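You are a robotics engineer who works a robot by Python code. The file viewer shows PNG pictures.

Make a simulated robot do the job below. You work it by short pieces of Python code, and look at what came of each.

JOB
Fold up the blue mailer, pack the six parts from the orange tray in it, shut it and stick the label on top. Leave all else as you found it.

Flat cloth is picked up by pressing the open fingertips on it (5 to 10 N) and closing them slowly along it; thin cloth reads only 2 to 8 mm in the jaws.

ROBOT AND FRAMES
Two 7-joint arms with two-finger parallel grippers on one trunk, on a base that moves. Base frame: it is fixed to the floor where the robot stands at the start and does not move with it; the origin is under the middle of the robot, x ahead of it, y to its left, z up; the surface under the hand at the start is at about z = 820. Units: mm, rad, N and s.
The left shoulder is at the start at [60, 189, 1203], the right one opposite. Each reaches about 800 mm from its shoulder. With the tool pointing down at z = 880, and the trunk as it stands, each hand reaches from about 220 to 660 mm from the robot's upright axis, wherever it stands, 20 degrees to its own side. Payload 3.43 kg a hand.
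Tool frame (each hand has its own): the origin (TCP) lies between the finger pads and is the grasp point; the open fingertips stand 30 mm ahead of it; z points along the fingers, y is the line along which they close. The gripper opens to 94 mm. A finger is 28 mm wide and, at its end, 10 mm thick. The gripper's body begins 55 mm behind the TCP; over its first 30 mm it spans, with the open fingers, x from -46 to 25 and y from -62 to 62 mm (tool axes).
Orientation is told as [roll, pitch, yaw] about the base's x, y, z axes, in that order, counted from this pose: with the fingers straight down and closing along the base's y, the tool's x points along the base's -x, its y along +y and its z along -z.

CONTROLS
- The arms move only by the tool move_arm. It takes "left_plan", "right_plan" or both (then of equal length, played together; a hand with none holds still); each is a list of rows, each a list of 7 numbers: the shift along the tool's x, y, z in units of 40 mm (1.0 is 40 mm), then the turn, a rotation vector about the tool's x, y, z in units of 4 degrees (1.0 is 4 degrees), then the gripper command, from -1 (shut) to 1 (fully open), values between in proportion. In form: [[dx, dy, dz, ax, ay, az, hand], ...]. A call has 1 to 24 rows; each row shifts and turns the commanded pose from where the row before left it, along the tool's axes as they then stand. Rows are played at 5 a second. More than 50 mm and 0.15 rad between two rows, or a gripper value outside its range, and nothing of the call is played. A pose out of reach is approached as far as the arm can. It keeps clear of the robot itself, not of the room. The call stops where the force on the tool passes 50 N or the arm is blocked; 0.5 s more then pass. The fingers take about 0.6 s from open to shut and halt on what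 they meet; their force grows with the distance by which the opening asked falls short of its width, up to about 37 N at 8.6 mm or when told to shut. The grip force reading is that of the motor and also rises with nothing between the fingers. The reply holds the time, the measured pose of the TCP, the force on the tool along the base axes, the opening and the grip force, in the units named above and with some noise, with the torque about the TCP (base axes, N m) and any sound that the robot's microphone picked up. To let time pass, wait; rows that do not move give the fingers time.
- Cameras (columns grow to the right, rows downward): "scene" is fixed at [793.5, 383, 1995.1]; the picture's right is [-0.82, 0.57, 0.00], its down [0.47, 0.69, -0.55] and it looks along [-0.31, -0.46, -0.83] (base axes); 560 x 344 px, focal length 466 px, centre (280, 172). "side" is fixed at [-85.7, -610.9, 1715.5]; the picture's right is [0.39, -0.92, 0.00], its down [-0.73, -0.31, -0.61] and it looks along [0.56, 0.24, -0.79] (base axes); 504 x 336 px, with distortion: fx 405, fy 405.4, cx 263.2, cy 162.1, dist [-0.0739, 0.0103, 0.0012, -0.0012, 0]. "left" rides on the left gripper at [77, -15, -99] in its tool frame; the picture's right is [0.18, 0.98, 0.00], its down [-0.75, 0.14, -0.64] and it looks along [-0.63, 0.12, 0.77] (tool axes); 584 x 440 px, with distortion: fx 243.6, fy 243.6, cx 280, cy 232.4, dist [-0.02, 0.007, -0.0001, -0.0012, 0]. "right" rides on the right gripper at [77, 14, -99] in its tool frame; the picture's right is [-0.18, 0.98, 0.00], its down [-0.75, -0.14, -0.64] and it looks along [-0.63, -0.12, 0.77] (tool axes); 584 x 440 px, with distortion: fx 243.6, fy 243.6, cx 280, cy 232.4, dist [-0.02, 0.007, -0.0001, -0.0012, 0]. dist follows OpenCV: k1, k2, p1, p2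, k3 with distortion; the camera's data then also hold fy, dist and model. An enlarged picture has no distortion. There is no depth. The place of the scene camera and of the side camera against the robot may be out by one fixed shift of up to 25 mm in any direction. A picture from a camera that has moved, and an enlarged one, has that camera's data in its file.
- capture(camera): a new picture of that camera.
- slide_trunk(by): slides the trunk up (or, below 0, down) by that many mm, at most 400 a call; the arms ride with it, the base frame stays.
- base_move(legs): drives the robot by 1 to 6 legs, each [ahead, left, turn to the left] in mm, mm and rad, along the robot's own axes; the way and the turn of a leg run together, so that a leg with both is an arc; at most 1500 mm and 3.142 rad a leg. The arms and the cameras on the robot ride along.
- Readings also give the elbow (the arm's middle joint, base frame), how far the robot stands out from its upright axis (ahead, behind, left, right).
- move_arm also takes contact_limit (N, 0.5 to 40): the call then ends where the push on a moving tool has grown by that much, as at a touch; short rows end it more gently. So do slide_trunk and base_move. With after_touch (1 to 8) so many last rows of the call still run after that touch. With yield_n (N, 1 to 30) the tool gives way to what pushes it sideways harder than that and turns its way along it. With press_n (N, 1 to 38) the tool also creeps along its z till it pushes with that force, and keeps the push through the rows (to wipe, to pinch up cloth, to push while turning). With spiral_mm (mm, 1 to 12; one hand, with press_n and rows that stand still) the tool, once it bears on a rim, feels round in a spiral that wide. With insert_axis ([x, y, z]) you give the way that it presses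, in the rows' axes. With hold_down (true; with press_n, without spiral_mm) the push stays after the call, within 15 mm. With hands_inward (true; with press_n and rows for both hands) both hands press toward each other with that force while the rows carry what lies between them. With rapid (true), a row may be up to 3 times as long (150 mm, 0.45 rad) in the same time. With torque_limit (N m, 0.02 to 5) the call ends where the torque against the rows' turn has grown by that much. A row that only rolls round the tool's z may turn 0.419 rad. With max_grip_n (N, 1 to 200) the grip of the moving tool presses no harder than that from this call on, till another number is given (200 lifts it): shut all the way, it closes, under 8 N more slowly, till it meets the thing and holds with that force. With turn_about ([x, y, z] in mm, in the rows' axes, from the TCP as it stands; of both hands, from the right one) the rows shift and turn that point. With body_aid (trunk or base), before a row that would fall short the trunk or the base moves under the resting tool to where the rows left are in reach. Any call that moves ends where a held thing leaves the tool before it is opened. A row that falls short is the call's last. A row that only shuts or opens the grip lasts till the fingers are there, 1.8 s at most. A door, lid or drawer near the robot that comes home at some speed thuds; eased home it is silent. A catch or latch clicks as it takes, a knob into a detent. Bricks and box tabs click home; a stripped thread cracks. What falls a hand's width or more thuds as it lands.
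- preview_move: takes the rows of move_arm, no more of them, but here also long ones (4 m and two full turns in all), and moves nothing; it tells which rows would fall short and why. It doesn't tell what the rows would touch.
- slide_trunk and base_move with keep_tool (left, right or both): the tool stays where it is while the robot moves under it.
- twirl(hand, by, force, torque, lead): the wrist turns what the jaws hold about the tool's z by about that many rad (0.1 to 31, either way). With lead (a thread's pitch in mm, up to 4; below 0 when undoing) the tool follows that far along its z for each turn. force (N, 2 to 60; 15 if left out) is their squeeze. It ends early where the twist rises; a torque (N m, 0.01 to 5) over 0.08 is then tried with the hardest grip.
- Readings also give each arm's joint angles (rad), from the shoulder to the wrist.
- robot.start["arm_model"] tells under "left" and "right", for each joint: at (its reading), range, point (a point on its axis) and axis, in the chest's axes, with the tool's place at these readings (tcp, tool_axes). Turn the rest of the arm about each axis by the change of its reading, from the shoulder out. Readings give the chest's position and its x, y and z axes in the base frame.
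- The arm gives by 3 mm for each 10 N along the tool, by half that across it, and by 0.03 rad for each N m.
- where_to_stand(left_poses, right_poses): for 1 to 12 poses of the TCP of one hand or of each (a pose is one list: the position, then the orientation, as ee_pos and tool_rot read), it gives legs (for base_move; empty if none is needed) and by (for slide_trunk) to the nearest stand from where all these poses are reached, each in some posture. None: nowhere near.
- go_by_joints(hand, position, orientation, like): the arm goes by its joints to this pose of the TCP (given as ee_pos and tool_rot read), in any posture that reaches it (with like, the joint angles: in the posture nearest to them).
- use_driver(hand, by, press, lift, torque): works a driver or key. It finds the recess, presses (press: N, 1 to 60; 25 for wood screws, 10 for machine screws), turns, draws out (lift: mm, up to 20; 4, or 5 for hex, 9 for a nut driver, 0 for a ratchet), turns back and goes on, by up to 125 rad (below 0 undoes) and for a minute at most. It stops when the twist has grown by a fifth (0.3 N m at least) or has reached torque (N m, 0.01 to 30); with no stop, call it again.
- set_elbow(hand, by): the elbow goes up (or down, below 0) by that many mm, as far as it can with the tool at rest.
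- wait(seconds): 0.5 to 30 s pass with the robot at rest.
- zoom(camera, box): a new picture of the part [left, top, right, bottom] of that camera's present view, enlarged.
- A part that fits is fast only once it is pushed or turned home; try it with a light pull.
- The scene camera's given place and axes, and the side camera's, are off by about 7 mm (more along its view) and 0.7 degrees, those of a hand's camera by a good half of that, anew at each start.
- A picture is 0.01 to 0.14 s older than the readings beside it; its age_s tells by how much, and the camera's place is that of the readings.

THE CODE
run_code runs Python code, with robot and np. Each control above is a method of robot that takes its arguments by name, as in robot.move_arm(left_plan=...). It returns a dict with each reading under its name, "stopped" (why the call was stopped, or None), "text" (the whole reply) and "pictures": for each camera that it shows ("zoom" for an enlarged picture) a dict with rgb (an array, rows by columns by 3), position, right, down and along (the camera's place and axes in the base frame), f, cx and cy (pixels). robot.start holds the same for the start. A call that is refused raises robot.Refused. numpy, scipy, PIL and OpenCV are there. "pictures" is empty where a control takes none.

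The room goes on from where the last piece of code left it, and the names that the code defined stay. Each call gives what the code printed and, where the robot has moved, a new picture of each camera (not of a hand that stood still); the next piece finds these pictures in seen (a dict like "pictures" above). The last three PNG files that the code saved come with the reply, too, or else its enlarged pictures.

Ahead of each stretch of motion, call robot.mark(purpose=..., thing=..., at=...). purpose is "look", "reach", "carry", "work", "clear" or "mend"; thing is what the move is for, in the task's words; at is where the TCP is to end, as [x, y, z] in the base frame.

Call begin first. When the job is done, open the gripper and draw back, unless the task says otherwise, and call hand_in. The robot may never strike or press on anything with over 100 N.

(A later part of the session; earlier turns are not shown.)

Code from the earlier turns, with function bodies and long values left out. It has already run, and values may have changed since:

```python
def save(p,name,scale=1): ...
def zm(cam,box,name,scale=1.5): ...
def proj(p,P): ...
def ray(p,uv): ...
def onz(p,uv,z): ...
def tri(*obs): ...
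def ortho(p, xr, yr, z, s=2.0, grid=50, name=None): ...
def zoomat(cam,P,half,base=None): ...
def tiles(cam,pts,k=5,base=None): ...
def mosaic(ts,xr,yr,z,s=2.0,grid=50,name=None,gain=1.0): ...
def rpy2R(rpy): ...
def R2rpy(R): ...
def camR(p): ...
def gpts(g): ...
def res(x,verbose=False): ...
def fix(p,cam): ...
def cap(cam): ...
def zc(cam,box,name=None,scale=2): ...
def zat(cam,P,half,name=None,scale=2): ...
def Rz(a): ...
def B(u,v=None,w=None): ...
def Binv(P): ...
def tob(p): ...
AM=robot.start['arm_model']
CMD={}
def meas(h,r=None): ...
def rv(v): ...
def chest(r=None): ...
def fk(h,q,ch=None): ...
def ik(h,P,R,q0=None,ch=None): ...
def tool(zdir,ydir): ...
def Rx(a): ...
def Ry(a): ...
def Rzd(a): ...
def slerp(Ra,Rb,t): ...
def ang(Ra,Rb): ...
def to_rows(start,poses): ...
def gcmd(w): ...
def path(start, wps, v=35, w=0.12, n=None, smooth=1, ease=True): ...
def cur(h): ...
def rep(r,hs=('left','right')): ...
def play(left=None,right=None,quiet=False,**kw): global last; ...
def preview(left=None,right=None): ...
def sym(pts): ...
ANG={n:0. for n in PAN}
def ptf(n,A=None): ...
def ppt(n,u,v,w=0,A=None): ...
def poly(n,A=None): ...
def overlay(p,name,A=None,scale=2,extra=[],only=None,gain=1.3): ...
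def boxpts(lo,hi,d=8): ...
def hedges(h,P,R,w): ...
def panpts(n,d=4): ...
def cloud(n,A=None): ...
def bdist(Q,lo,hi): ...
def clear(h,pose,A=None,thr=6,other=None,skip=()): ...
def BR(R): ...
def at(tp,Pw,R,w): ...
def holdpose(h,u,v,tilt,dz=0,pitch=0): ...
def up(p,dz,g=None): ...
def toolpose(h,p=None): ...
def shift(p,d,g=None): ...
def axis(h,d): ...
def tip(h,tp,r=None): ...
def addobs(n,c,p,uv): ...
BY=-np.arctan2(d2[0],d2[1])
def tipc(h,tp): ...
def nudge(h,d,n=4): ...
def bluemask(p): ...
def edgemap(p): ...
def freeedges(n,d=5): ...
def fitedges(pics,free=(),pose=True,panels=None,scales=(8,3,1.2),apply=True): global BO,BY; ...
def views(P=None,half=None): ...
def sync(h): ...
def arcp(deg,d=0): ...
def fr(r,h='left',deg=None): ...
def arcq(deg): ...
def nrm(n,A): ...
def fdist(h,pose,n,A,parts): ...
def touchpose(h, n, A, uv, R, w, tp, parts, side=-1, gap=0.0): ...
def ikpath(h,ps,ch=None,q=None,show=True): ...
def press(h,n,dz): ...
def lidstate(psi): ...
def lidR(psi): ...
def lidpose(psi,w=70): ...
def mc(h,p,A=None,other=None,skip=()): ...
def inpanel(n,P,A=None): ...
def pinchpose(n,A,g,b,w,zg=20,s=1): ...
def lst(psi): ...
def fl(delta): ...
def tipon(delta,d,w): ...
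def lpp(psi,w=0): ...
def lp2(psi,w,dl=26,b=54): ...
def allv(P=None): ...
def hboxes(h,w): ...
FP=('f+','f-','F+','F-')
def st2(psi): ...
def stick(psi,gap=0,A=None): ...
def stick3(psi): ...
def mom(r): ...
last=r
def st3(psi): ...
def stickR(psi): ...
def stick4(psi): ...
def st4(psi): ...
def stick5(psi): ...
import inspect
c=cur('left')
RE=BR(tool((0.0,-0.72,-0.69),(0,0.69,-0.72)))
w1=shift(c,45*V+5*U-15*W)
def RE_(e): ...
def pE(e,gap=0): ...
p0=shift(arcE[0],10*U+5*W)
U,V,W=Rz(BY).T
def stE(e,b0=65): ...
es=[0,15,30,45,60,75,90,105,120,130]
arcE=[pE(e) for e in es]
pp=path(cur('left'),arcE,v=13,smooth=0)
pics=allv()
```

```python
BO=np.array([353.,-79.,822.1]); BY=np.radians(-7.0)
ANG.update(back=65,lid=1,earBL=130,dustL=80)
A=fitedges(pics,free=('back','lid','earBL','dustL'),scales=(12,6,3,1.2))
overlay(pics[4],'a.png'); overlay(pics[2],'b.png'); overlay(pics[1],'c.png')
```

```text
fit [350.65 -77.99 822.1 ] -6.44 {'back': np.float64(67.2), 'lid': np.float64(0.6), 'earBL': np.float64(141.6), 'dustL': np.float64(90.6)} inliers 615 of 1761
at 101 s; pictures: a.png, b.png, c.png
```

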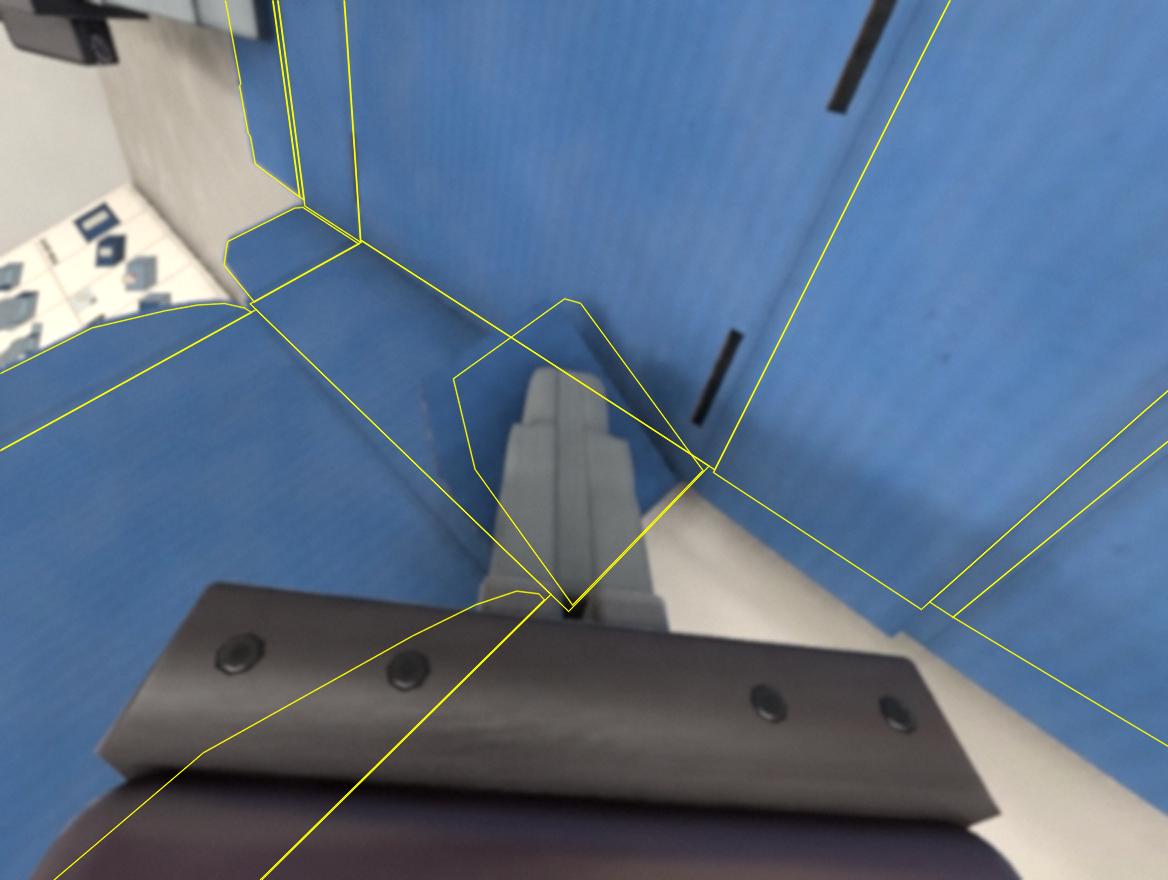

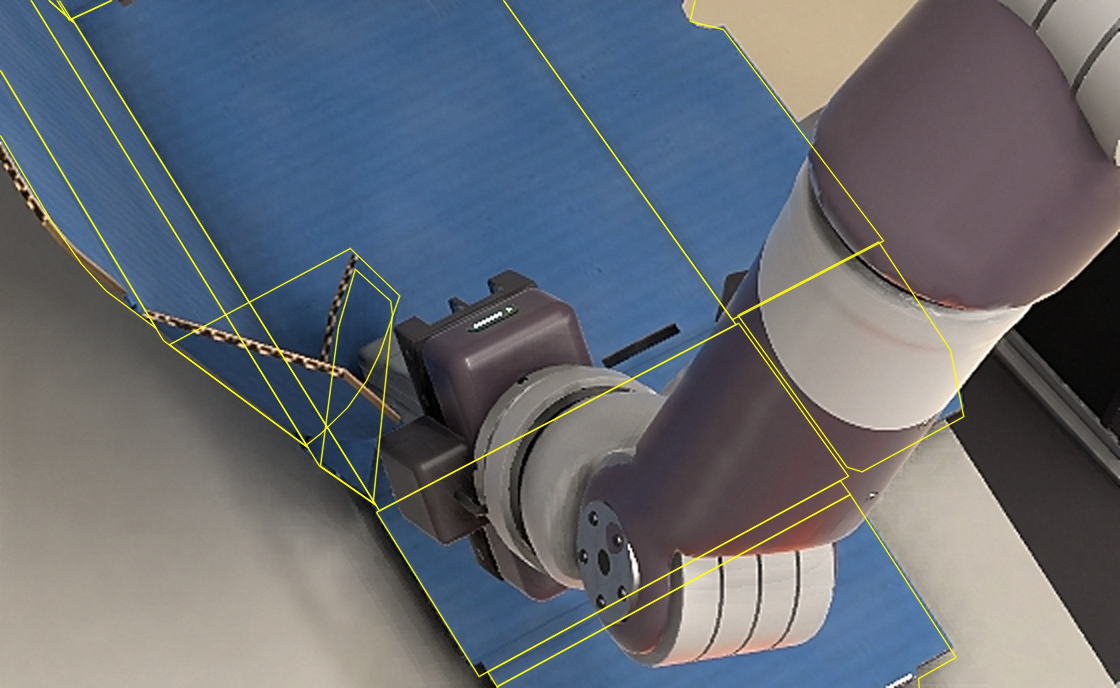

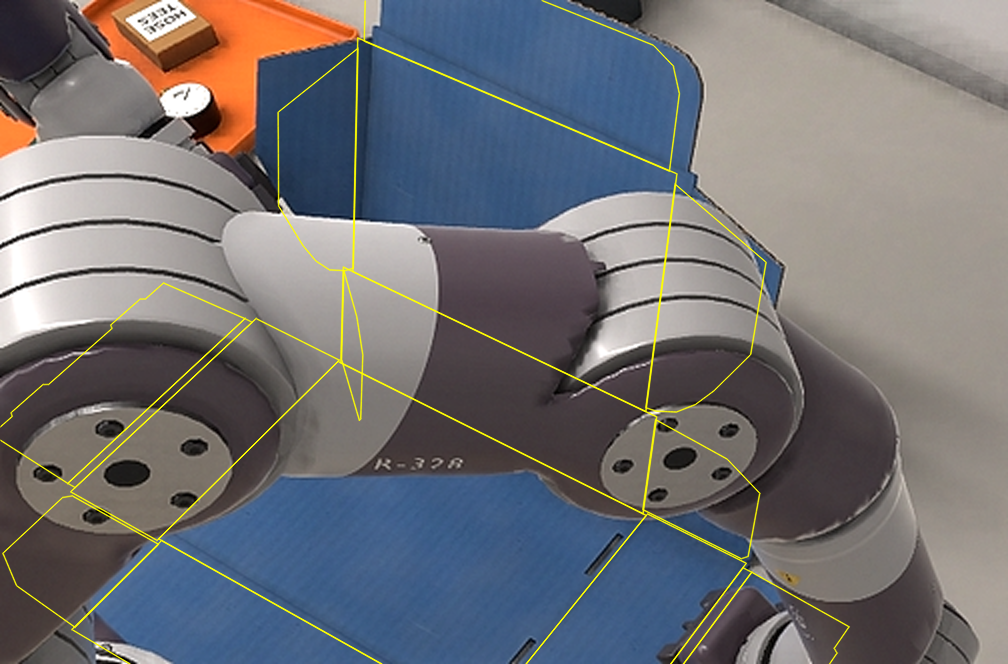

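```python
BO=np.array([353.,-79.,822.1]); BY=np.radians(-7.0)
h2=lambda a:np.array(a)/2
print('ear top tip',Binv(tri((pics[4],h2((420,380))),(pics[2],h2((355,257))))))
print('floor corner',Binv(tri((pics[4],h2((685,482))),(pics[2],h2((372,503))))))
print('outL corner',Binv(tri((pics[4],h2((893,633))),(pics[2],h2((476,672))))))
print('lid corner',Binv(tri((pics[1],h2((368,38))),(pics[2],h2((145,315))))))
print('dust corner',Binv(tri((pics[1],h2((258,59))),(pics[2],h2((342,371))))))
for b,e in ((60,130),(55,130),(60,120)):
    A=dict(ANG); A.update(back=b,earBL=e,lid=0,dustL=50); print(b,e,Binv(ppt('earBL',136.2,199.2,0,A)),Binv(ppt('lid',313.7,114,0,A)),Binv(ppt('dustL',284.4,178,0,A)))
```

```text
Traceback (most recent call last):
  File "code77", line 4, in <module>
    print('ear top tip',Binv(tri((pics[4],h2((420,380))),(pics[2],h2((355,257))))))
                        ~~~~^^^^^^^^^^^^^^^^^^^^^^^^^^^^^^^^^^^^^^^^^^^^^^^^^^^^^^
  File "code12", line 21, in Binv
    def Binv(P): return (np.array(P,float)-BO)@Rz(BY)
                         ~~~~~~~~^^^^^^^^^
ValueError: setting an array element with a sequence. The requested array has an inhomogeneous shape after 1 dimensions. The detected shape was (2,) + inhomogeneous part.
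at 101 s; pictures: none, as the robot has not moved
```

```python
def T(*o):
    P,e=tri(*[(p,np.array(uv)/2) for p,uv in o]); return Binv(P).round(1),np.round(e,1)
print('ear top tip',T((pics[4],(420,380)),(pics[2],(355,257))))
print('floor corner',T((pics[4],(685,482)),(pics[2],(372,503))))
print('outL corner',T((pics[4],(893,633)),(pics[2],(476,672))))
print('lid corner',T((pics[1],(368,38)),(pics[2],(145,315))))
print('dust corner',T((pics[1],(258,59)),(pics[2],(342,371))))
for b,e in ((60,130),(55,130),(60,120)):
    A=dict(ANG); A.update(back=b,earBL=e,lid=0,dustL=50); print(b,e,Binv(ppt('earBL',136.2,199.2,0,A)),Binv(ppt('lid',313.7,114,0,A)),Binv(ppt('dustL',284.4,178,0,A)))
```

```text
ear top tip (array([55. , 60.9, 77.7]), array([1.2, 1.2]))
floor corner (array([ 81.5, 123.8,   9.8]), array([2., 2.]))
outL corner (array([ 82.2, 198.8,  10.1]), array([2., 2.]))
lid corner (array([167.7, 107.9, 217.1]), array([0.7, 0.7]))
dust corner (array([121.8, 153.1, 214.8]), array([0.1, 0.1]))
60 130 [57.96 71.52 75.97] [196.97 114.   200.67] [140.14 154.59 199.65]
55 130 [64.74 71.52 77.74] [214.09 114.   189.85] [157.39 154.59 193.78]
60 120 [51.17 82.49 79.9 ] [196.97 114.   200.67] [140.14 154.59 199.65]
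at 101 s; pictures: none, as the robot has not moved
```

```python
U,V,W=Rz(BY).T
ANG.update(back=65,lid=1,dustL=32,earBL=69)
back=[pE(e) for e in (120,105,90,75,62)]
out=shift(back[-1],50*V+45*W-25*U)
pp=path(cur('left'),back,v=14,smooth=0)
pp+=path(pp[-1],[out],v=25)
print([mc('left',p) for p in pp[-5:]])
robot.mark(purpose='clear',thing='blue mailer: back-left ear',at=[float(a) for a in out[0]])
r=play(left=pp)
pics=allv(); A=fitedges(pics,free=('back','lid','earBL','dustL'),scales=(10,4,1.2))
overlay(pics[4],'a.png'); overlay(pics[2],'b.png'); overlay(pics[1],'c.png')
```

```text
['f-/earBL 6', 'f-/earBL 13', 'f-/earBL 25', '-', '-']
t 103.3 stopped: None {'right_still pressing with': 30, "left joints allow a turn about the tool's z of": [1.745, -4.189]}
  left P [412.5 143.5 929.7] cmd-P [-0.5   0.48  1.02] dR 0.3 F [0.7, -0.3, 0.3] T [-0.02, -0.02, 0.01] w 0.0 28.1 q [ 0.26  0.75  0.59  1.51  0.97  0.92 -1.23]
fit [352.55 -78.99 822.1 ] -7.01 {'back': np.float64(59.6), 'lid': np.float64(3.2), 'earBL': np.float64(67.9), 'dustL': np.float64(31.0)} inliers 887 of 1768
at 103 s; pictures: scene, left, side, a.png, b.png, c.png
```

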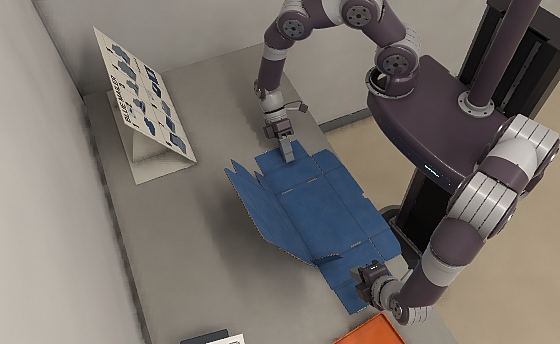

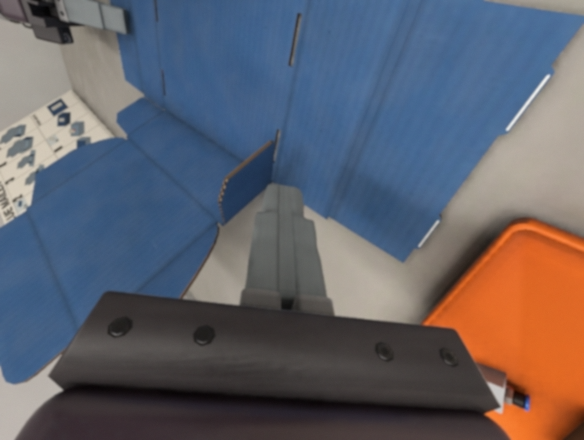

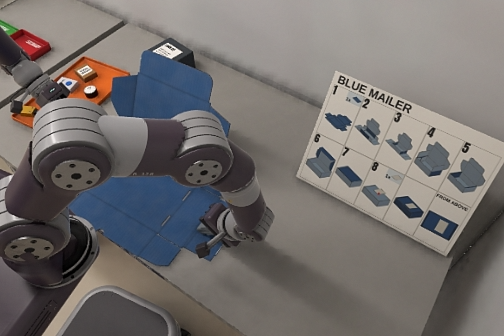

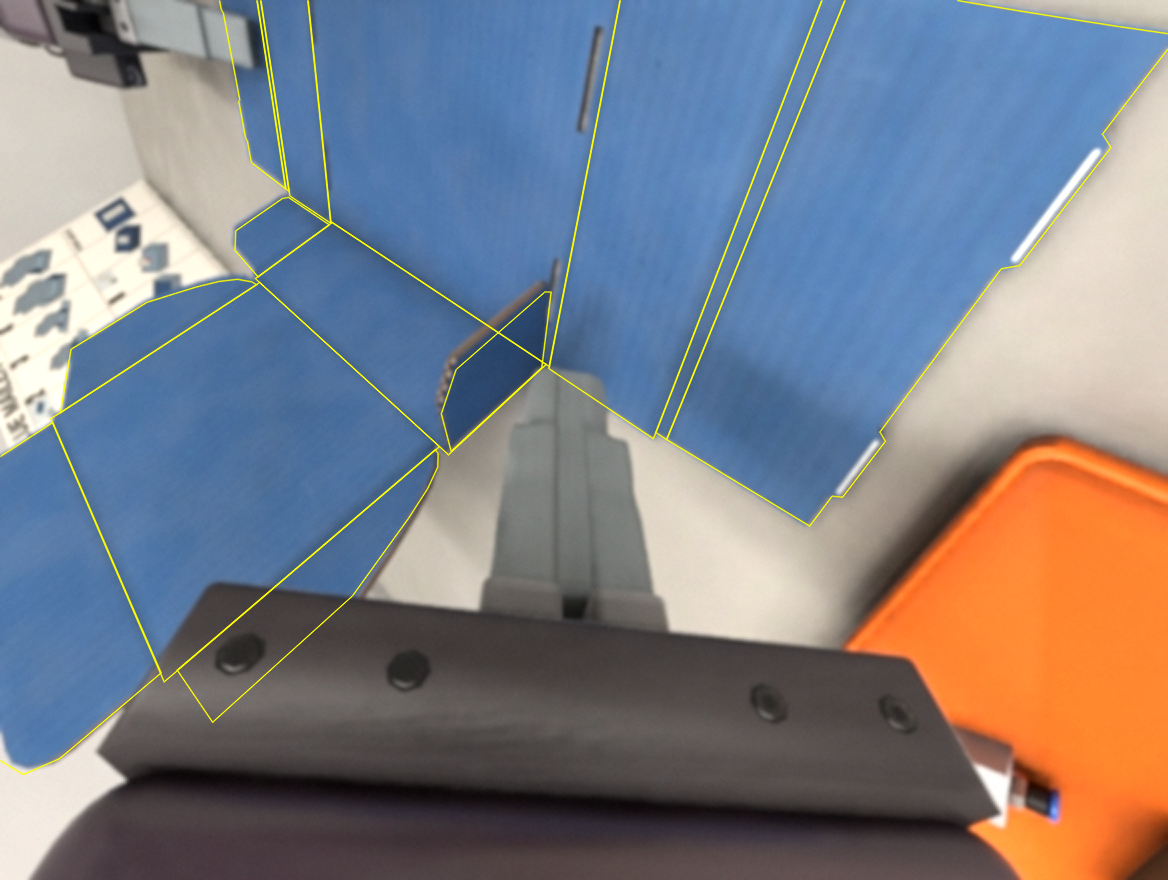

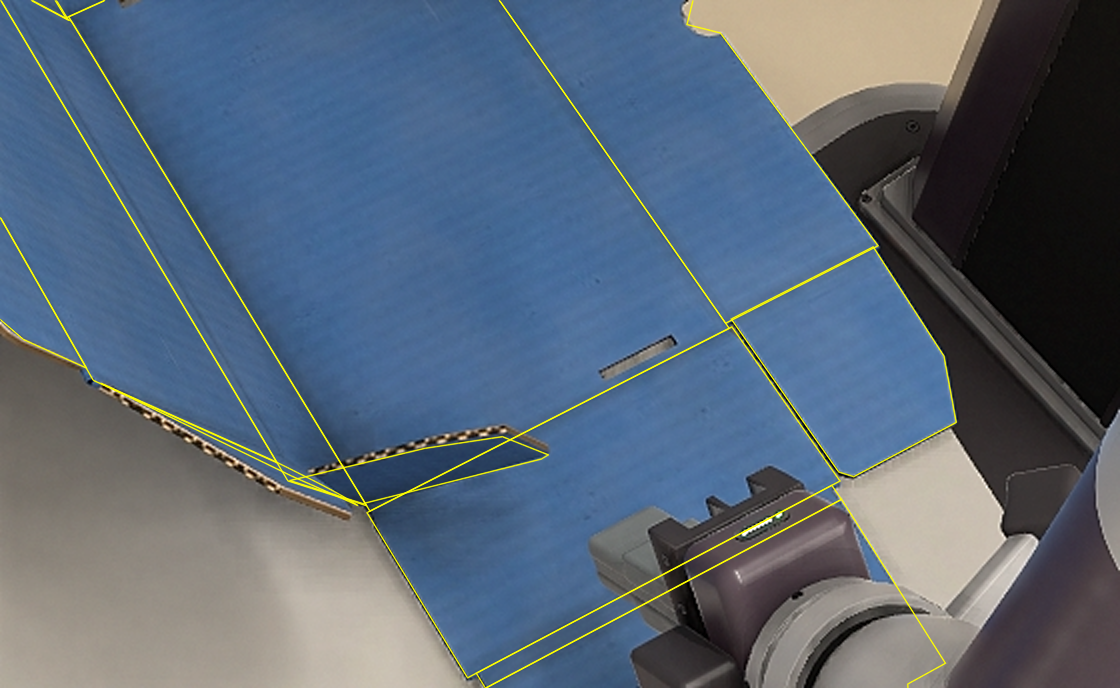

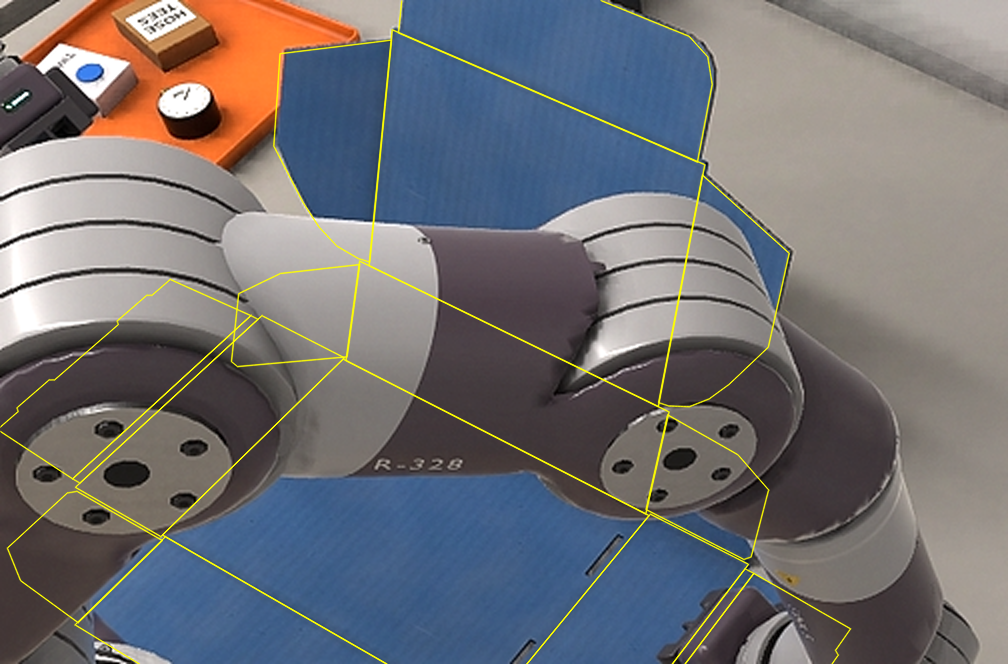

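```python
print({k:last[k] for k in last if 'base' in k or 'chest' in k or 'stands' in k or 'trunk' in k})
BOc,BYc=BO.copy(),BY
BYn=np.radians(-11.3); Un,Vn,_=Rz(BYn).T; BOn=259*Un-8.4*Vn+[0,0,822.1]
def chest_at(xy,hd,dz=0):
    cp,cR=chest(); b0=np.array([-0.6,-0.9,0]); R=Rz(hd-0.004)
    return R@(cp-b0)+[xy[0],xy[1],dz],R@cR
BO,BY=BOn.copy(),BYn
def tl(h,out,pitch,close='v'):
    s=1 if h=='left' else -1; t=np.radians(out)
    z=Ry(-pitch)@np.array([0,-s*np.sin(t),-np.cos(t)])
    return BR(tool(z,(0,1,0) if close=='v' else (s*close,0,0)))
keys={'L front start':('left',at((0,0,25),B(-140,60,-20),tl('left',0,45),0)),
'L front end':('left',at((0,0,25),B(-35,60,45),tl('left',0,45),0)),
'L earF start':('left',at((0,0,25),B(-110,178,22),tl('left',45,15),0)),
'L earF end':('left',at((0,0,25),B(-50,88,48),tl('left',45,0),0)),
'L flap start':('left',at((0,0,25),B(-65,180,-22),tl('left',0,45),0)),
'L flap end':('left',at((0,0,25),B(-50,110,60),tl('left',45,20),0)),
'L H2 +':('left',at((0,0,30),B(0,135,60),tl('left',25,0,1),40)),
'L H2 -':('left',at((0,0,30),B(0,135,60),tl('left',25,0,-1),40)),
'R drag0':('right',at((0,0,30),B(22+102,-55,0),tl('right',0,0),40)),
'R drag1':('right',at((0,0,30),B(22,-55,0),tl('right',0,0),40)),
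'R earB':('right',at((0,0,25),B(134,-174,15),tl('right',45,6),0)),
'R roll0':('right',at((0,0,25),B(0,-200,100),tl('right',30,0),60)),
'R roll1':('right',at((0,0,25),B(0,-120,40),tl('right',0,0),10)),}
for D in (440,470,500):
    ch=chest_at((BOn-D*Un)[:2],BYn); print('D',D)
    for k,(h,p) in keys.items():
        q,e=ik(h,p[0],p[1],None,ch); pts=fk(h,q,ch)[2]
        print('  %-14s'%k,q.round(2),round(e,1),'wrist(rob)',((pts[5]-(BOn-D*Un)*[1,1,0])@Rz(BYn)).round(0),'elbow',((pts[3]-(BOn-D*Un)*[1,1,0])@Rz(BYn)).round(0))
BO,BY=BOc,BYc
print(AM['left']['range'],AM['right']['range'])
```

```text
{'trunk travel left (down, up)': [-778.0, 212.0], 'stands out': [479.0, 230.0, 346.0, 491.0], 'chest position': [-0.5, 1.2, 1205.9], 'chest axes': [[1.0, 0.0, 0.0], [0.0, 1.0, -0.0011], [0.0, 0.0011, 1.0]]}
D 440
  L front start  [-0.19  0.38  1.63  1.43  2.83  0.93 -2.83] 91.6 wrist(rob) [200. 164. 986.] elbow [ 244.  156. 1255.]
  L front end    [-0.62  0.3   1.42  1.46  0.61 -0.81  0.02] 0.0 wrist(rob) [ 242.   60. 1030.] elbow [ 221.   76. 1301.]
  L earF start   [ 0.58  0.69  1.01  1.49  1.29  0.8  -2.01] 0.0 wrist(rob) [ 288.  341. 1001.] elbow [ 272.  331. 1273.]
  L earF end     [ 0.18  0.76  0.75  1.52  1.28  0.81 -1.41] 0.0 wrist(rob) [ 390.  251. 1033.] elbow [ 325.  239. 1297.]
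  L flap start   [ 0.15  0.45  1.63  1.26  2.83  0.93 -2.97] 38.7 wrist(rob) [229. 216. 970.] elbow [ 248.  219. 1242.]
  L flap end     [ 0.29  0.56  1.03  1.52  1.58  0.84 -2.  ] 0.0 wrist(rob) [ 334.  273. 1035.] elbow [ 291.  260. 1304.]
  L H2 +         [ 0.12  0.57  0.83  1.35  0.82  0.61 -2.42] 0.0 wrist(rob) [ 440.  234. 1095.] elbow [ 306.  219. 1332.]
  L H2 -         [0.12 0.83 0.33 1.71 0.96 0.54 0.56] 0.0 wrist(rob) [ 440.  234. 1095.] elbow [ 334.  223. 1346.]
  R drag0        [-0.26  1.18  0.52  0.62  0.    0.83  0.25] 0.0 wrist(rob) [ 564.  -55. 1057.] elbow [ 348. -111. 1214.]
  R drag1        [-0.32  0.73  0.93  0.96  0.    0.52  0.31] 0.0 wrist(rob) [ 462.  -55. 1057.] elbow [ 306. -105. 1275.]
  R earB         [ 0.27  1.55 -0.21  1.23  0.99  0.93 -1.04] 20.1 wrist(rob) [ 538. -322. 1007.] elbow [ 367. -273. 1214.]
  R roll0        [ 0.32  0.52  0.86  1.25  0.7   0.83 -0.89] 0.0 wrist(rob) [ 440. -315. 1121.] elbow [ 287. -263. 1341.]
  R roll1        [-0.18  0.5   1.03  1.15  0.    0.46  0.17] 0.0 wrist(rob) [ 440. -120. 1092.] elbow [ 290. -146. 1319.]
D 470
  L front start  [-0.17  0.41  1.63  1.34  2.83  0.93 -2.83] 85.4 wrist(rob) [216. 163. 978.] elbow [ 246.  158. 1249.]
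  L front end    [-0.55  0.35  1.36  1.4   0.57 -0.76 -0.02] 0.0 wrist(rob) [ 272.   60. 1030.] elbow [ 236.   83. 1299.]
  L earF start   [ 0.53  0.74  0.93  1.46  1.29  0.82 -1.92] 0.0 wrist(rob) [ 318.  341. 1001.] elbow [ 286.  323. 1271.]
  L earF end     [ 0.17  0.83  0.66  1.45  1.22  0.83 -1.3 ] 0.0 wrist(rob) [ 420.  251. 1033.] elbow [ 334.  237. 1291.]
  L flap start   [ 0.13  0.46  1.63  1.16  2.83  0.86 -2.97] 34.0 wrist(rob) [254. 216. 967.] elbow [ 249.  216. 1240.]
  L flap end     [ 0.27  0.63  0.94  1.46  1.54  0.84 -1.9 ] 0.0 wrist(rob) [ 364.  273. 1035.] elbow [ 303.  257. 1300.]
  L H2 +         [ 0.11  0.68  0.71  1.29  0.76  0.65 -2.33] 0.0 wrist(rob) [ 470.  234. 1095.] elbow [ 321.  219. 1323.]
  L H2 -         [0.11 0.88 0.31 1.58 0.85 0.59 0.7 ] 0.0 wrist(rob) [ 470.  234. 1095.] elbow [ 340.  221. 1335.]
  R drag0        [-0.24  1.42  0.19  0.61  0.    0.93  0.24] 0.0 wrist(rob) [ 594.  -55. 1057.] elbow [ 363. -112. 1191.]
  R drag1        [-0.3   0.84  0.84  0.87  0.    0.6   0.29] 0.0 wrist(rob) [ 492.  -55. 1057.] elbow [ 319. -107. 1261.]
  R earB         [ 0.25  1.59 -0.21  1.1   0.96  0.93 -0.96] 29.0 wrist(rob) [ 557. -316. 1009.] elbow [ 369. -267. 1200.]
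  R roll0        [ 0.3   0.61  0.8   1.15  0.67  0.88 -0.82] 0.0 wrist(rob) [ 470. -315. 1121.] elbow [ 300. -262. 1328.]
  R roll1        [-0.16  0.6   0.96  1.05  0.    0.54  0.16] 0.0 wrist(rob) [ 470. -120. 1092.] elbow [ 303. -147. 1306.]
D 500
  L front start  [-0.76  0.56  1.49  1.29  0.65 -0.93  0.17] 0.0 wrist(rob) [197.  60. 965.] elbow [ 211.   47. 1237.]
  L front end    [-0.49  0.41  1.3   1.34  0.55 -0.7  -0.07] 0.0 wrist(rob) [ 302.   60. 1030.] elbow [ 249.   89. 1296.]
  L earF start   [ 0.48  0.8   0.85  1.41  1.28  0.84 -1.83] 0.0 wrist(rob) [ 348.  341. 1001.] elbow [ 299.  316. 1268.]
  L earF end     [ 0.16  0.91  0.58  1.37  1.16  0.86 -1.2 ] 0.0 wrist(rob) [ 450.  251. 1033.] elbow [ 342.  235. 1283.]
  L flap start   [ 0.12  0.47  1.63  1.05  2.83  0.78 -2.97] 30.3 wrist(rob) [281. 216. 966.] elbow [ 250.  213. 1237.]
  L flap end     [ 0.24  0.7   0.85  1.4   1.5   0.84 -1.8 ] 0.0 wrist(rob) [ 394.  273. 1035.] elbow [ 314.  254. 1295.]
  L H2 +         [ 0.1   0.8   0.6   1.21  0.7   0.71 -2.25] 0.0 wrist(rob) [ 500.  234. 1095.] elbow [ 334.  218. 1311.]
  L H2 -         [0.1  0.94 0.29 1.45 0.75 0.66 0.83] 0.0 wrist(rob) [ 500.  234. 1095.] elbow [ 347.  220. 1321.]
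  R drag0        [-0.23  1.66 -0.21  0.72  0.    0.93  0.23] 12.1 wrist(rob) [ 607.  -59. 1057.] elbow [ 370. -114. 1179.]
  R drag1        [-0.28  0.96  0.72  0.77  0.    0.69  0.27] 0.0 wrist(rob) [ 522.  -55. 1057.] elbow [ 331. -109. 1244.]
  R earB         [ 0.23  1.64 -0.21  0.96  0.94  0.93 -0.87] 38.9 wrist(rob) [ 574. -310. 1011.] elbow [ 370. -261. 1185.]
  R roll0        [ 0.28  0.72  0.71  1.05  0.64  0.93 -0.75] 0.0 wrist(rob) [ 500. -315. 1121.] elbow [ 314. -261. 1314.]
  R roll1        [-0.15  0.71  0.87  0.95  0.    0.62  0.15] 0.0 wrist(rob) [ 500. -120. 1092.] elbow [ 317. -147. 1292.]
[[-2.25147, 2.25147], [-0.31416, 2.70526], [-0.45379, 1.65806], [0.03491, 2.56563], [-2.86234, 2.86234], [-2.00713, 0.95993], [-3.00197, 3.00197]] [[-2.25147, 2.25147], [-0.31416, 2.70526], [-0.45379, 1.65806], [0.03491, 2.56563], [-2.86234, 2.86234], [-2.00713, 0.95993], [-3.00197, 3.00197]]
at 103 s; pictures: none, as the robot has not moved
```

```python
U,V,W=Rz(BY).T
c=cur('left')
RH=BR(tool((0,0,-1),(0,1,0)))
hp=at((0,0,30),B(12,52,5),RH,56)
w1=at((0,0,30),B(-15,140,110),slerp(c[1],RH,0.5),20)
w2=at((0,0,30),B(0,60,70),RH,50)
pp=path(c,[w1,w2,hp],v=32,w=0.13)
for p in pp: print(Binv(p[0]+p[1]@[0,0,30]).round(0),mc('left',p,other=cur('right'),skip=('floor',)))
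preview(left=pp)
```

```text
[ 23. 194.  92.] f-/earBL 40
[ 10. 176.  97.] f-/earBL 35
[ -3. 156. 103.] hands 357
[-10. 134. 103.] hands 332
[-10. 112.  95.] hands 303
[-5. 88. 84.] hands 272
[-1. 70. 69.] hands 245
[ 4. 59. 47.] hands 228
[ 9. 54. 23.] f+/table 24
[12. 52.  5.] f+/table 6
every row is in reach
at 103 s; pictures: scene, side
```

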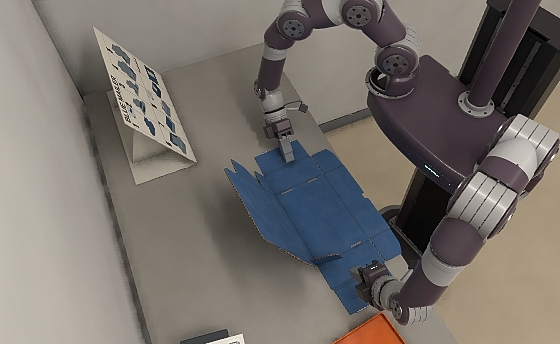

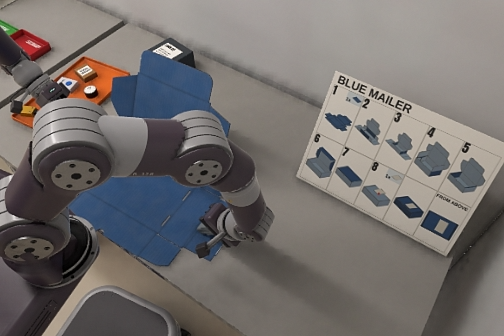

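```python
robot.mark(purpose='reach',thing='blue mailer: floor',at=[float(a) for a in hp[0]])
r=play(left=pp)
r=press('left',15,5)
print(Binv(meas('left')[0]))
# plan right: behind back-right ear
def stR(e,b0=60):
    A=dict(ANG); A['back']=b0+9*np.cos(np.radians(e))*min(1,e/20); A['earBR']=e; return A
def RR_(e): return BR(tool((0.10*max(0,1-e/60),0.70,-0.71),(0,0.71,0.70)))
def pR(e,gap=0): return touchpose('right','earBR',stR(e),(81.5+34,-122-53),RR_(e),1,(0,0,26),FP,gap=gap)
es=[0,15,30,45,60,75,90,105,120,130]
arcR=[pR(e) for e in es]
for e,p in zip(es,arcR): print(e,Binv(p[0]+p[1]@[0,0,30]).round(0),clear('right',p,stR(e),14,other=cur('left')))
ikpath('right',arcR[::3])
```

```text
t 106.2 stopped: None {'right_still pressing with': 30, "left joints allow a turn about the tool's z of": [3.491, -2.443]}
  left P [370.6 -26.6 858.3] cmd-P [ 0.21 -2.24 -1.2 ] dR 0.4 F [0.2, 0.0, 0.2] T [0.01, -0.01, 0.05] w 55.5 0.0 q [-0.61  1.06  0.06  1.85 -0.03  0.17  0.52]
t 107.1 stopped: None {'left_still pressing with': 15, 'right_still pressing with': 30, "left joints allow a turn about the tool's z of": [3.491, -2.443]}
  left P [372.  -27.1 852. ] cmd-P [-1.77  0.52 -1.64] dR 0.2 F [-0.4, 2.7, 21.0] T [0.07, 0.2, -0.03] w 55.4 0.0 q [-0.61  1.07  0.06  1.83 -0.02  0.17  0.5 ]
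[12.97 53.87 29.9 ]
0 [ 130. -172.    8.] {'f+/earBR': 11.4, 'F+/earBR': 0.8, 'F-/earBR': 7.3, 'f+/table': 8.9, 'f-/table': 1.1, 'hands': 196.0}
15 [ 105. -177.   23.] {'f+/earBR': 4.8, 'f-/earBR': 9.9, 'F+/earBR': 0.8, 'F-/earBR': 8.5, 'hands': 190.0}
30 [  85. -174.   32.] {'f+/earBR': 1.3, 'f-/earBR': 7.6, 'F+/earBR': 0.8, 'F-/earBR': 9.5, 'hands': 181.0}
45 [  72. -169.   38.] {'f+/earBR': 0.8, 'f-/earBR': 7.5, 'F+/earBR': 3.0, 'F-/earBR': 14.0, 'hands': 172.0}
60 [  62. -159.   43.] {'f+/earBR': 0.8, 'f-/earBR': 8.2, 'F+/earBR': 7.2, 'hands': 161.0}
75 [  55. -145.   49.] {'f+/earBR': 0.8, 'f-/earBR': 8.0, 'F+/earBR': 10.1, 'hands': 146.0}
90 [  52. -130.   52.] {'f+/earBR': 0.8, 'f-/earBR': 8.6, 'hands': 131.0}
105 [  54. -117.   54.] {'f+/earBR': 0.8, 'f-/earBR': 6.4, 'hands': 117.0}
120 [  58. -103.   54.] {'f+/earBR': 0.8, 'f-/earBR': 3.9, 'hands': 104.0}
130 [ 62. -95.  53.] {'f+/earBR': 0.8, 'f-/earBR': 2.7, 'hands': 96.0}
   [ 127. -193.   29.] [ 0.59  1.23  0.26  1.33  0.99  0.93 -1.28] 0.0
   [  71. -190.   59.] [ 0.63  1.05  0.32  1.54  0.93  0.9  -1.34] 0.0
   [  52. -151.   74.] [ 0.55  0.95  0.38  1.67  1.02  0.85 -1.39] 0.0
   [  62. -116.   74.] [ 0.45  0.94  0.4   1.68  1.12  0.83 -1.4 ] 0.0
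at 107 s; pictures: scene, left, side
```

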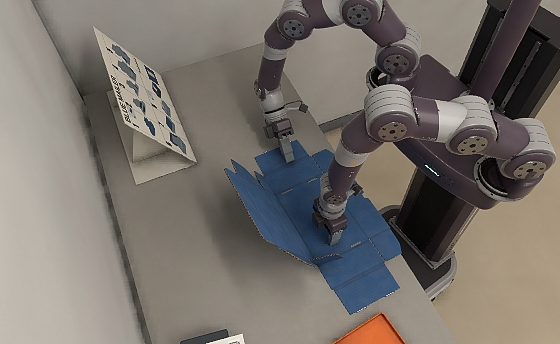

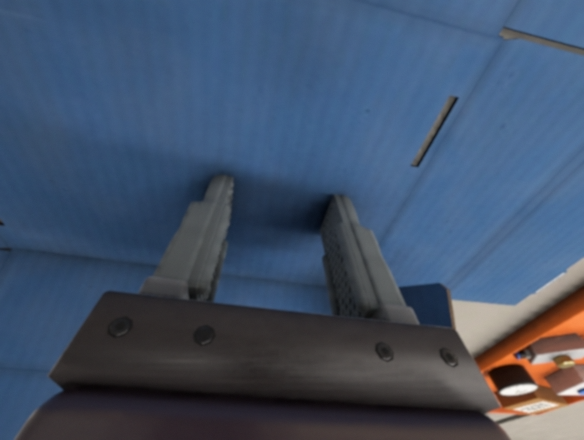

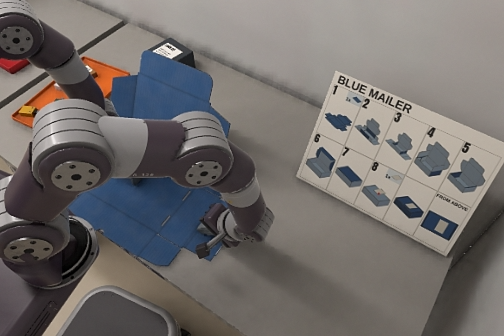

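```python
def pR(e,gap=0): return touchpose('right','earBR',stR(e),(81.5+34+9*max(0,1-e/30),-122-53),RR_(e),1,(0,0,26),FP,gap=gap)
arcR=[pR(e) for e in es]
c=cur('right'); R0=arcR[0][1]
print(Binv(arcR[0][0]+R0@[0,0,30]))
wps=[shift(c,28*W+8*U),at((0,0,30),B(75,-228,42),R0,1),at((0,0,30),B(140,-214,38),R0,1),at((0,0,30),B(146,-190,32),R0,1)]
pp=path(c,wps,v=28)
for p in pp: print(Binv(p[0]+p[1]@[0,0,30]).round(0),mc('right',p),mc('right',up(p,-8)))
ikpath('right',pp[-3:])
robot.mark(purpose='reach',thing='blue mailer: back-right ear',at=[float(a) for a in pp[-1][0]])
r=play(right=pp+[pp[-1]]); sync('right'); print(Binv(CMD['right'][0]+CMD['right'][1]@[0,0,30]))
pics=allv(); A=fitedges(pics,free=('back','lid'))
overlay(pics[5],'a.png')
```

```text
[ 130.49 -172.21   17.99]
[  -8. -211.   17.] f-/inR 10 f-/inR 2
[   6. -213.   29.] f-/inR 23 f-/inR 15
[  28. -218.   36.] f-/inR 29 f-/inR 21
[  53. -223.   39.] f-/inR 32 f-/inR 24
[  78. -225.   41.] f+/earBR 25 f+/earBR 22
[ 103. -222.   40.] f+/earBR 16 f+/earBR 15
[ 125. -214.   38.] f+/earBR 7 f+/earBR 10
[ 140. -203.   35.] f+/earBR 16 f+/earBR 16
[ 146. -190.   32.] f+/earBR 19 f-/table 17
   [ 122. -235.   59.] [ 0.67  1.37 -0.21  1.64  0.92  0.93 -1.28] 7.3
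   [ 137. -224.   56.] [ 0.63  1.39 -0.22  1.6   0.94  0.93 -1.25] 7.7
   [ 143. -211.   53.] [ 0.6   1.4  -0.21  1.59  0.96  0.93 -1.24] 6.0
t 109.3 stopped: None {'left_still pressing with': 15, "right joints allow a turn about the tool's z of": [4.189, -1.745]}
  right P [ 468.4 -305.1  866.2] cmd-P [ 0.32 -0.73  9.16] dR 44.7 F [-0.6, -0.4, 0.6] T [-0.01, 0.02, -0.01] w 0.0 28.3 q [ 0.6   1.21  0.23  1.3   0.93  0.95 -1.2 ]
[ 147.85 -183.69   31.77]
fit [352.74 -79.14 822.1 ] -7.04 {'back': np.float64(60.4), 'lid': np.float64(2.1)} inliers 876 of 1674
at 109 s; pictures: scene, right, side, a.png
```

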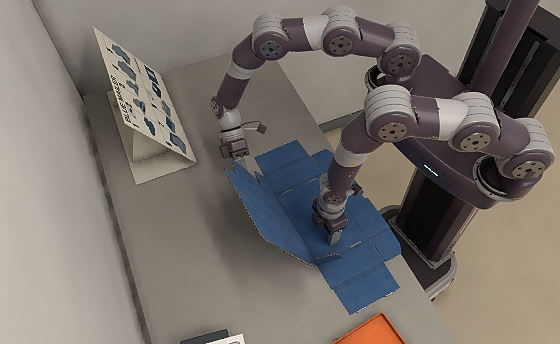

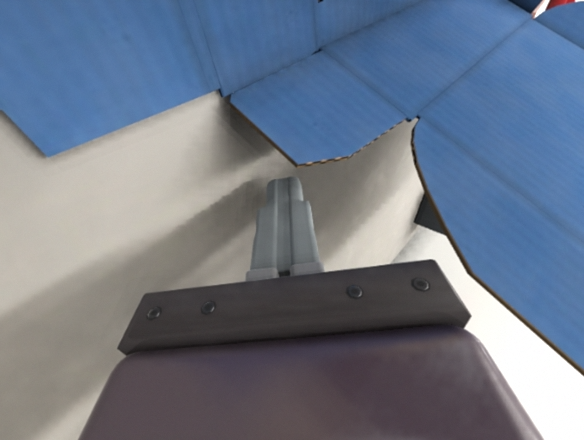

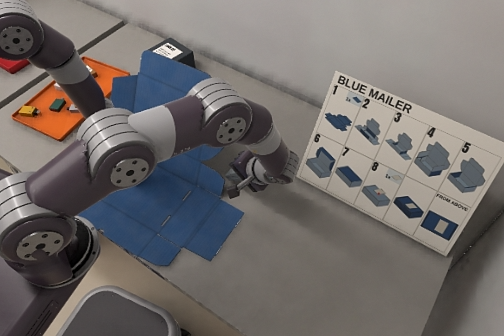

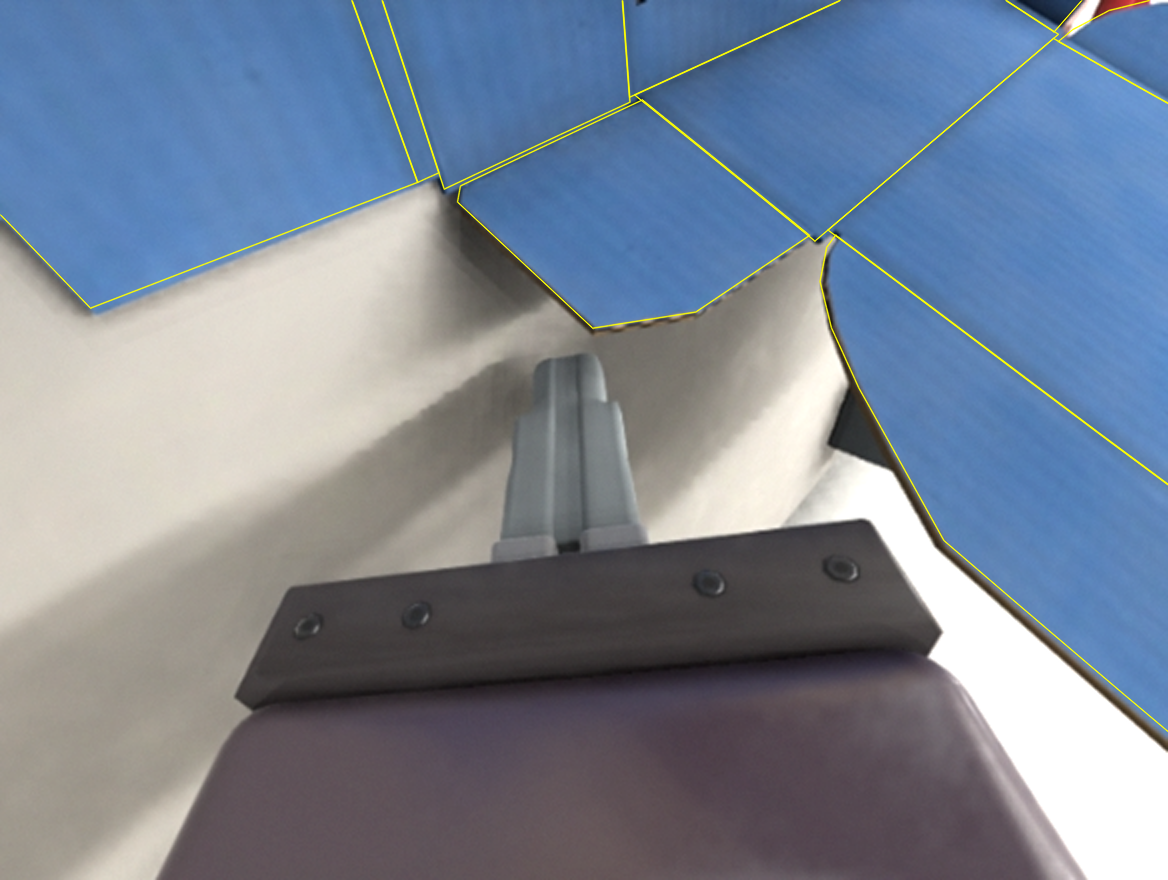

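```python
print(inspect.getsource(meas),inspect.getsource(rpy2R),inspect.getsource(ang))
print(last['text'])
a=meas('right'); b=toolpose('right'); f=fk('right',np.array(last['right_joint angles']))
for x in (a,b,f,pp[-1]): print(x[0],'\n',Rz(BY).T@x[1])
```

```text
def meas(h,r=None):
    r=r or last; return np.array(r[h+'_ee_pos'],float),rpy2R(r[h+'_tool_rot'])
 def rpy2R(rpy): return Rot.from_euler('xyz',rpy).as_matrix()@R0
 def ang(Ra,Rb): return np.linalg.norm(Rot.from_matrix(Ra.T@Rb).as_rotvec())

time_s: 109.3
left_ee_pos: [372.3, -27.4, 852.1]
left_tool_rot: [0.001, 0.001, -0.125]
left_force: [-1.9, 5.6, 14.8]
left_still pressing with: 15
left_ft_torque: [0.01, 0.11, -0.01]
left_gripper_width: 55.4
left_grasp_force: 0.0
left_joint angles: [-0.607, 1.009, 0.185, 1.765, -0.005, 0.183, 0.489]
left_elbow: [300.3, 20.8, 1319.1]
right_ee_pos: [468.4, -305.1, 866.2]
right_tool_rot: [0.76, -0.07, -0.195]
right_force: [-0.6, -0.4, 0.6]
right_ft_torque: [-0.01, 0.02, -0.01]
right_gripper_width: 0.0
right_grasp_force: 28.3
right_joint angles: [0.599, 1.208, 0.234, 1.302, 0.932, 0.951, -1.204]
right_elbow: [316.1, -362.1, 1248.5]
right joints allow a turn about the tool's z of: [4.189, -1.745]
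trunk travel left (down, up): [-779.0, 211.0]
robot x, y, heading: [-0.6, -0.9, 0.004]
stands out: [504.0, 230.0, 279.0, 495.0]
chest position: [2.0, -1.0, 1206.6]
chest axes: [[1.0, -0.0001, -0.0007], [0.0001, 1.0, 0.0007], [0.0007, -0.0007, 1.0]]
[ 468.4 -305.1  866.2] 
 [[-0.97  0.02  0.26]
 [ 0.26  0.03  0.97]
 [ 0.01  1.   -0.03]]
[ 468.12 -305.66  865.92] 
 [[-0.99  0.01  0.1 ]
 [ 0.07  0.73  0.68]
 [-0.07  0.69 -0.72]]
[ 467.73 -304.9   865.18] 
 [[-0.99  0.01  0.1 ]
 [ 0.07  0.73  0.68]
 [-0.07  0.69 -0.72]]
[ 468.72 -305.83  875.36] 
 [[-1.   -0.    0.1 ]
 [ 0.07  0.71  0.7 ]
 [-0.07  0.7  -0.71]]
at 109 s; pictures: none, as the robot has not moved
```

```python
R0=np.diag([-1.,1,-1])
import types
def gl(co):
    s=set(co.co_names)
    for k in co.co_consts:
        if isinstance(k,types.CodeType): s|=gl(k)
    return s
core=[cap,zc,zat,proj,ray,onz,tri,mosaic,ortho,save,B,Binv,ptf,ppt,poly,nrm,inpanel,overlay,fitedges,allv,meas,toolpose,sync,cur,path,play,preview,rep,axis,press,fk,ik,ikpath,hboxes,clear,mc,touchpose,fdist,cloud,edgemap,rpy2R,R2rpy,fix,camR,chest,bluemask,panpts]
used=set().union(*[gl(f_.__code__) for f_ in core]); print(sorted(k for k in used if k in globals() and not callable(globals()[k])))
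sync('right'); print(Binv(CMD['right'][0]+CMD['right'][1]@[0,0,30]))
U,V,W=Rz(BY).T
es=[0,15,30,45,60,75,90,105,120,126]
arcR=[pR(e) for e in es]
pp=path(cur('right'),arcR,v=14,smooth=0); print(len(pp))
robot.mark(purpose='work',thing='blue mailer: fold back-right ear in',at=[float(a) for a in pp[-1][0]])
r=play(right=pp+[pp[-1]]*2); print(r['right_mean force'])
ANG.update(stR(130))
pics=allv(); A=fitedges(pics,free=('back','lid','earBR','dustR'),scales=(10,4,1.2))
overlay(pics[5],'a.png'); overlay(pics[0],'b.png')
```

```text
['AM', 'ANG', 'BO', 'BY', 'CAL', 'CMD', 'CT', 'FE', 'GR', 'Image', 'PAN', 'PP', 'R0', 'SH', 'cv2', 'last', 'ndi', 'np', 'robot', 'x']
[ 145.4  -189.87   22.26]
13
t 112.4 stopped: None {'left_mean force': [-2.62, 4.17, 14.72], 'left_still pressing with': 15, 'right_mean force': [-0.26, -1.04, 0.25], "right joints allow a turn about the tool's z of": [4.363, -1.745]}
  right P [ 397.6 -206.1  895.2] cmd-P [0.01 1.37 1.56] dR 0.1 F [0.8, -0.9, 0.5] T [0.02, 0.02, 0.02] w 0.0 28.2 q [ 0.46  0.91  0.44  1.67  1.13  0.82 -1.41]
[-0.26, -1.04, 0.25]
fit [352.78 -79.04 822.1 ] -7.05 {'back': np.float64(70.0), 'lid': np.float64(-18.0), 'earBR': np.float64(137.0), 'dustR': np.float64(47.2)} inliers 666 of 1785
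at 112 s; pictures: scene, right, side, a.png, b.png
```

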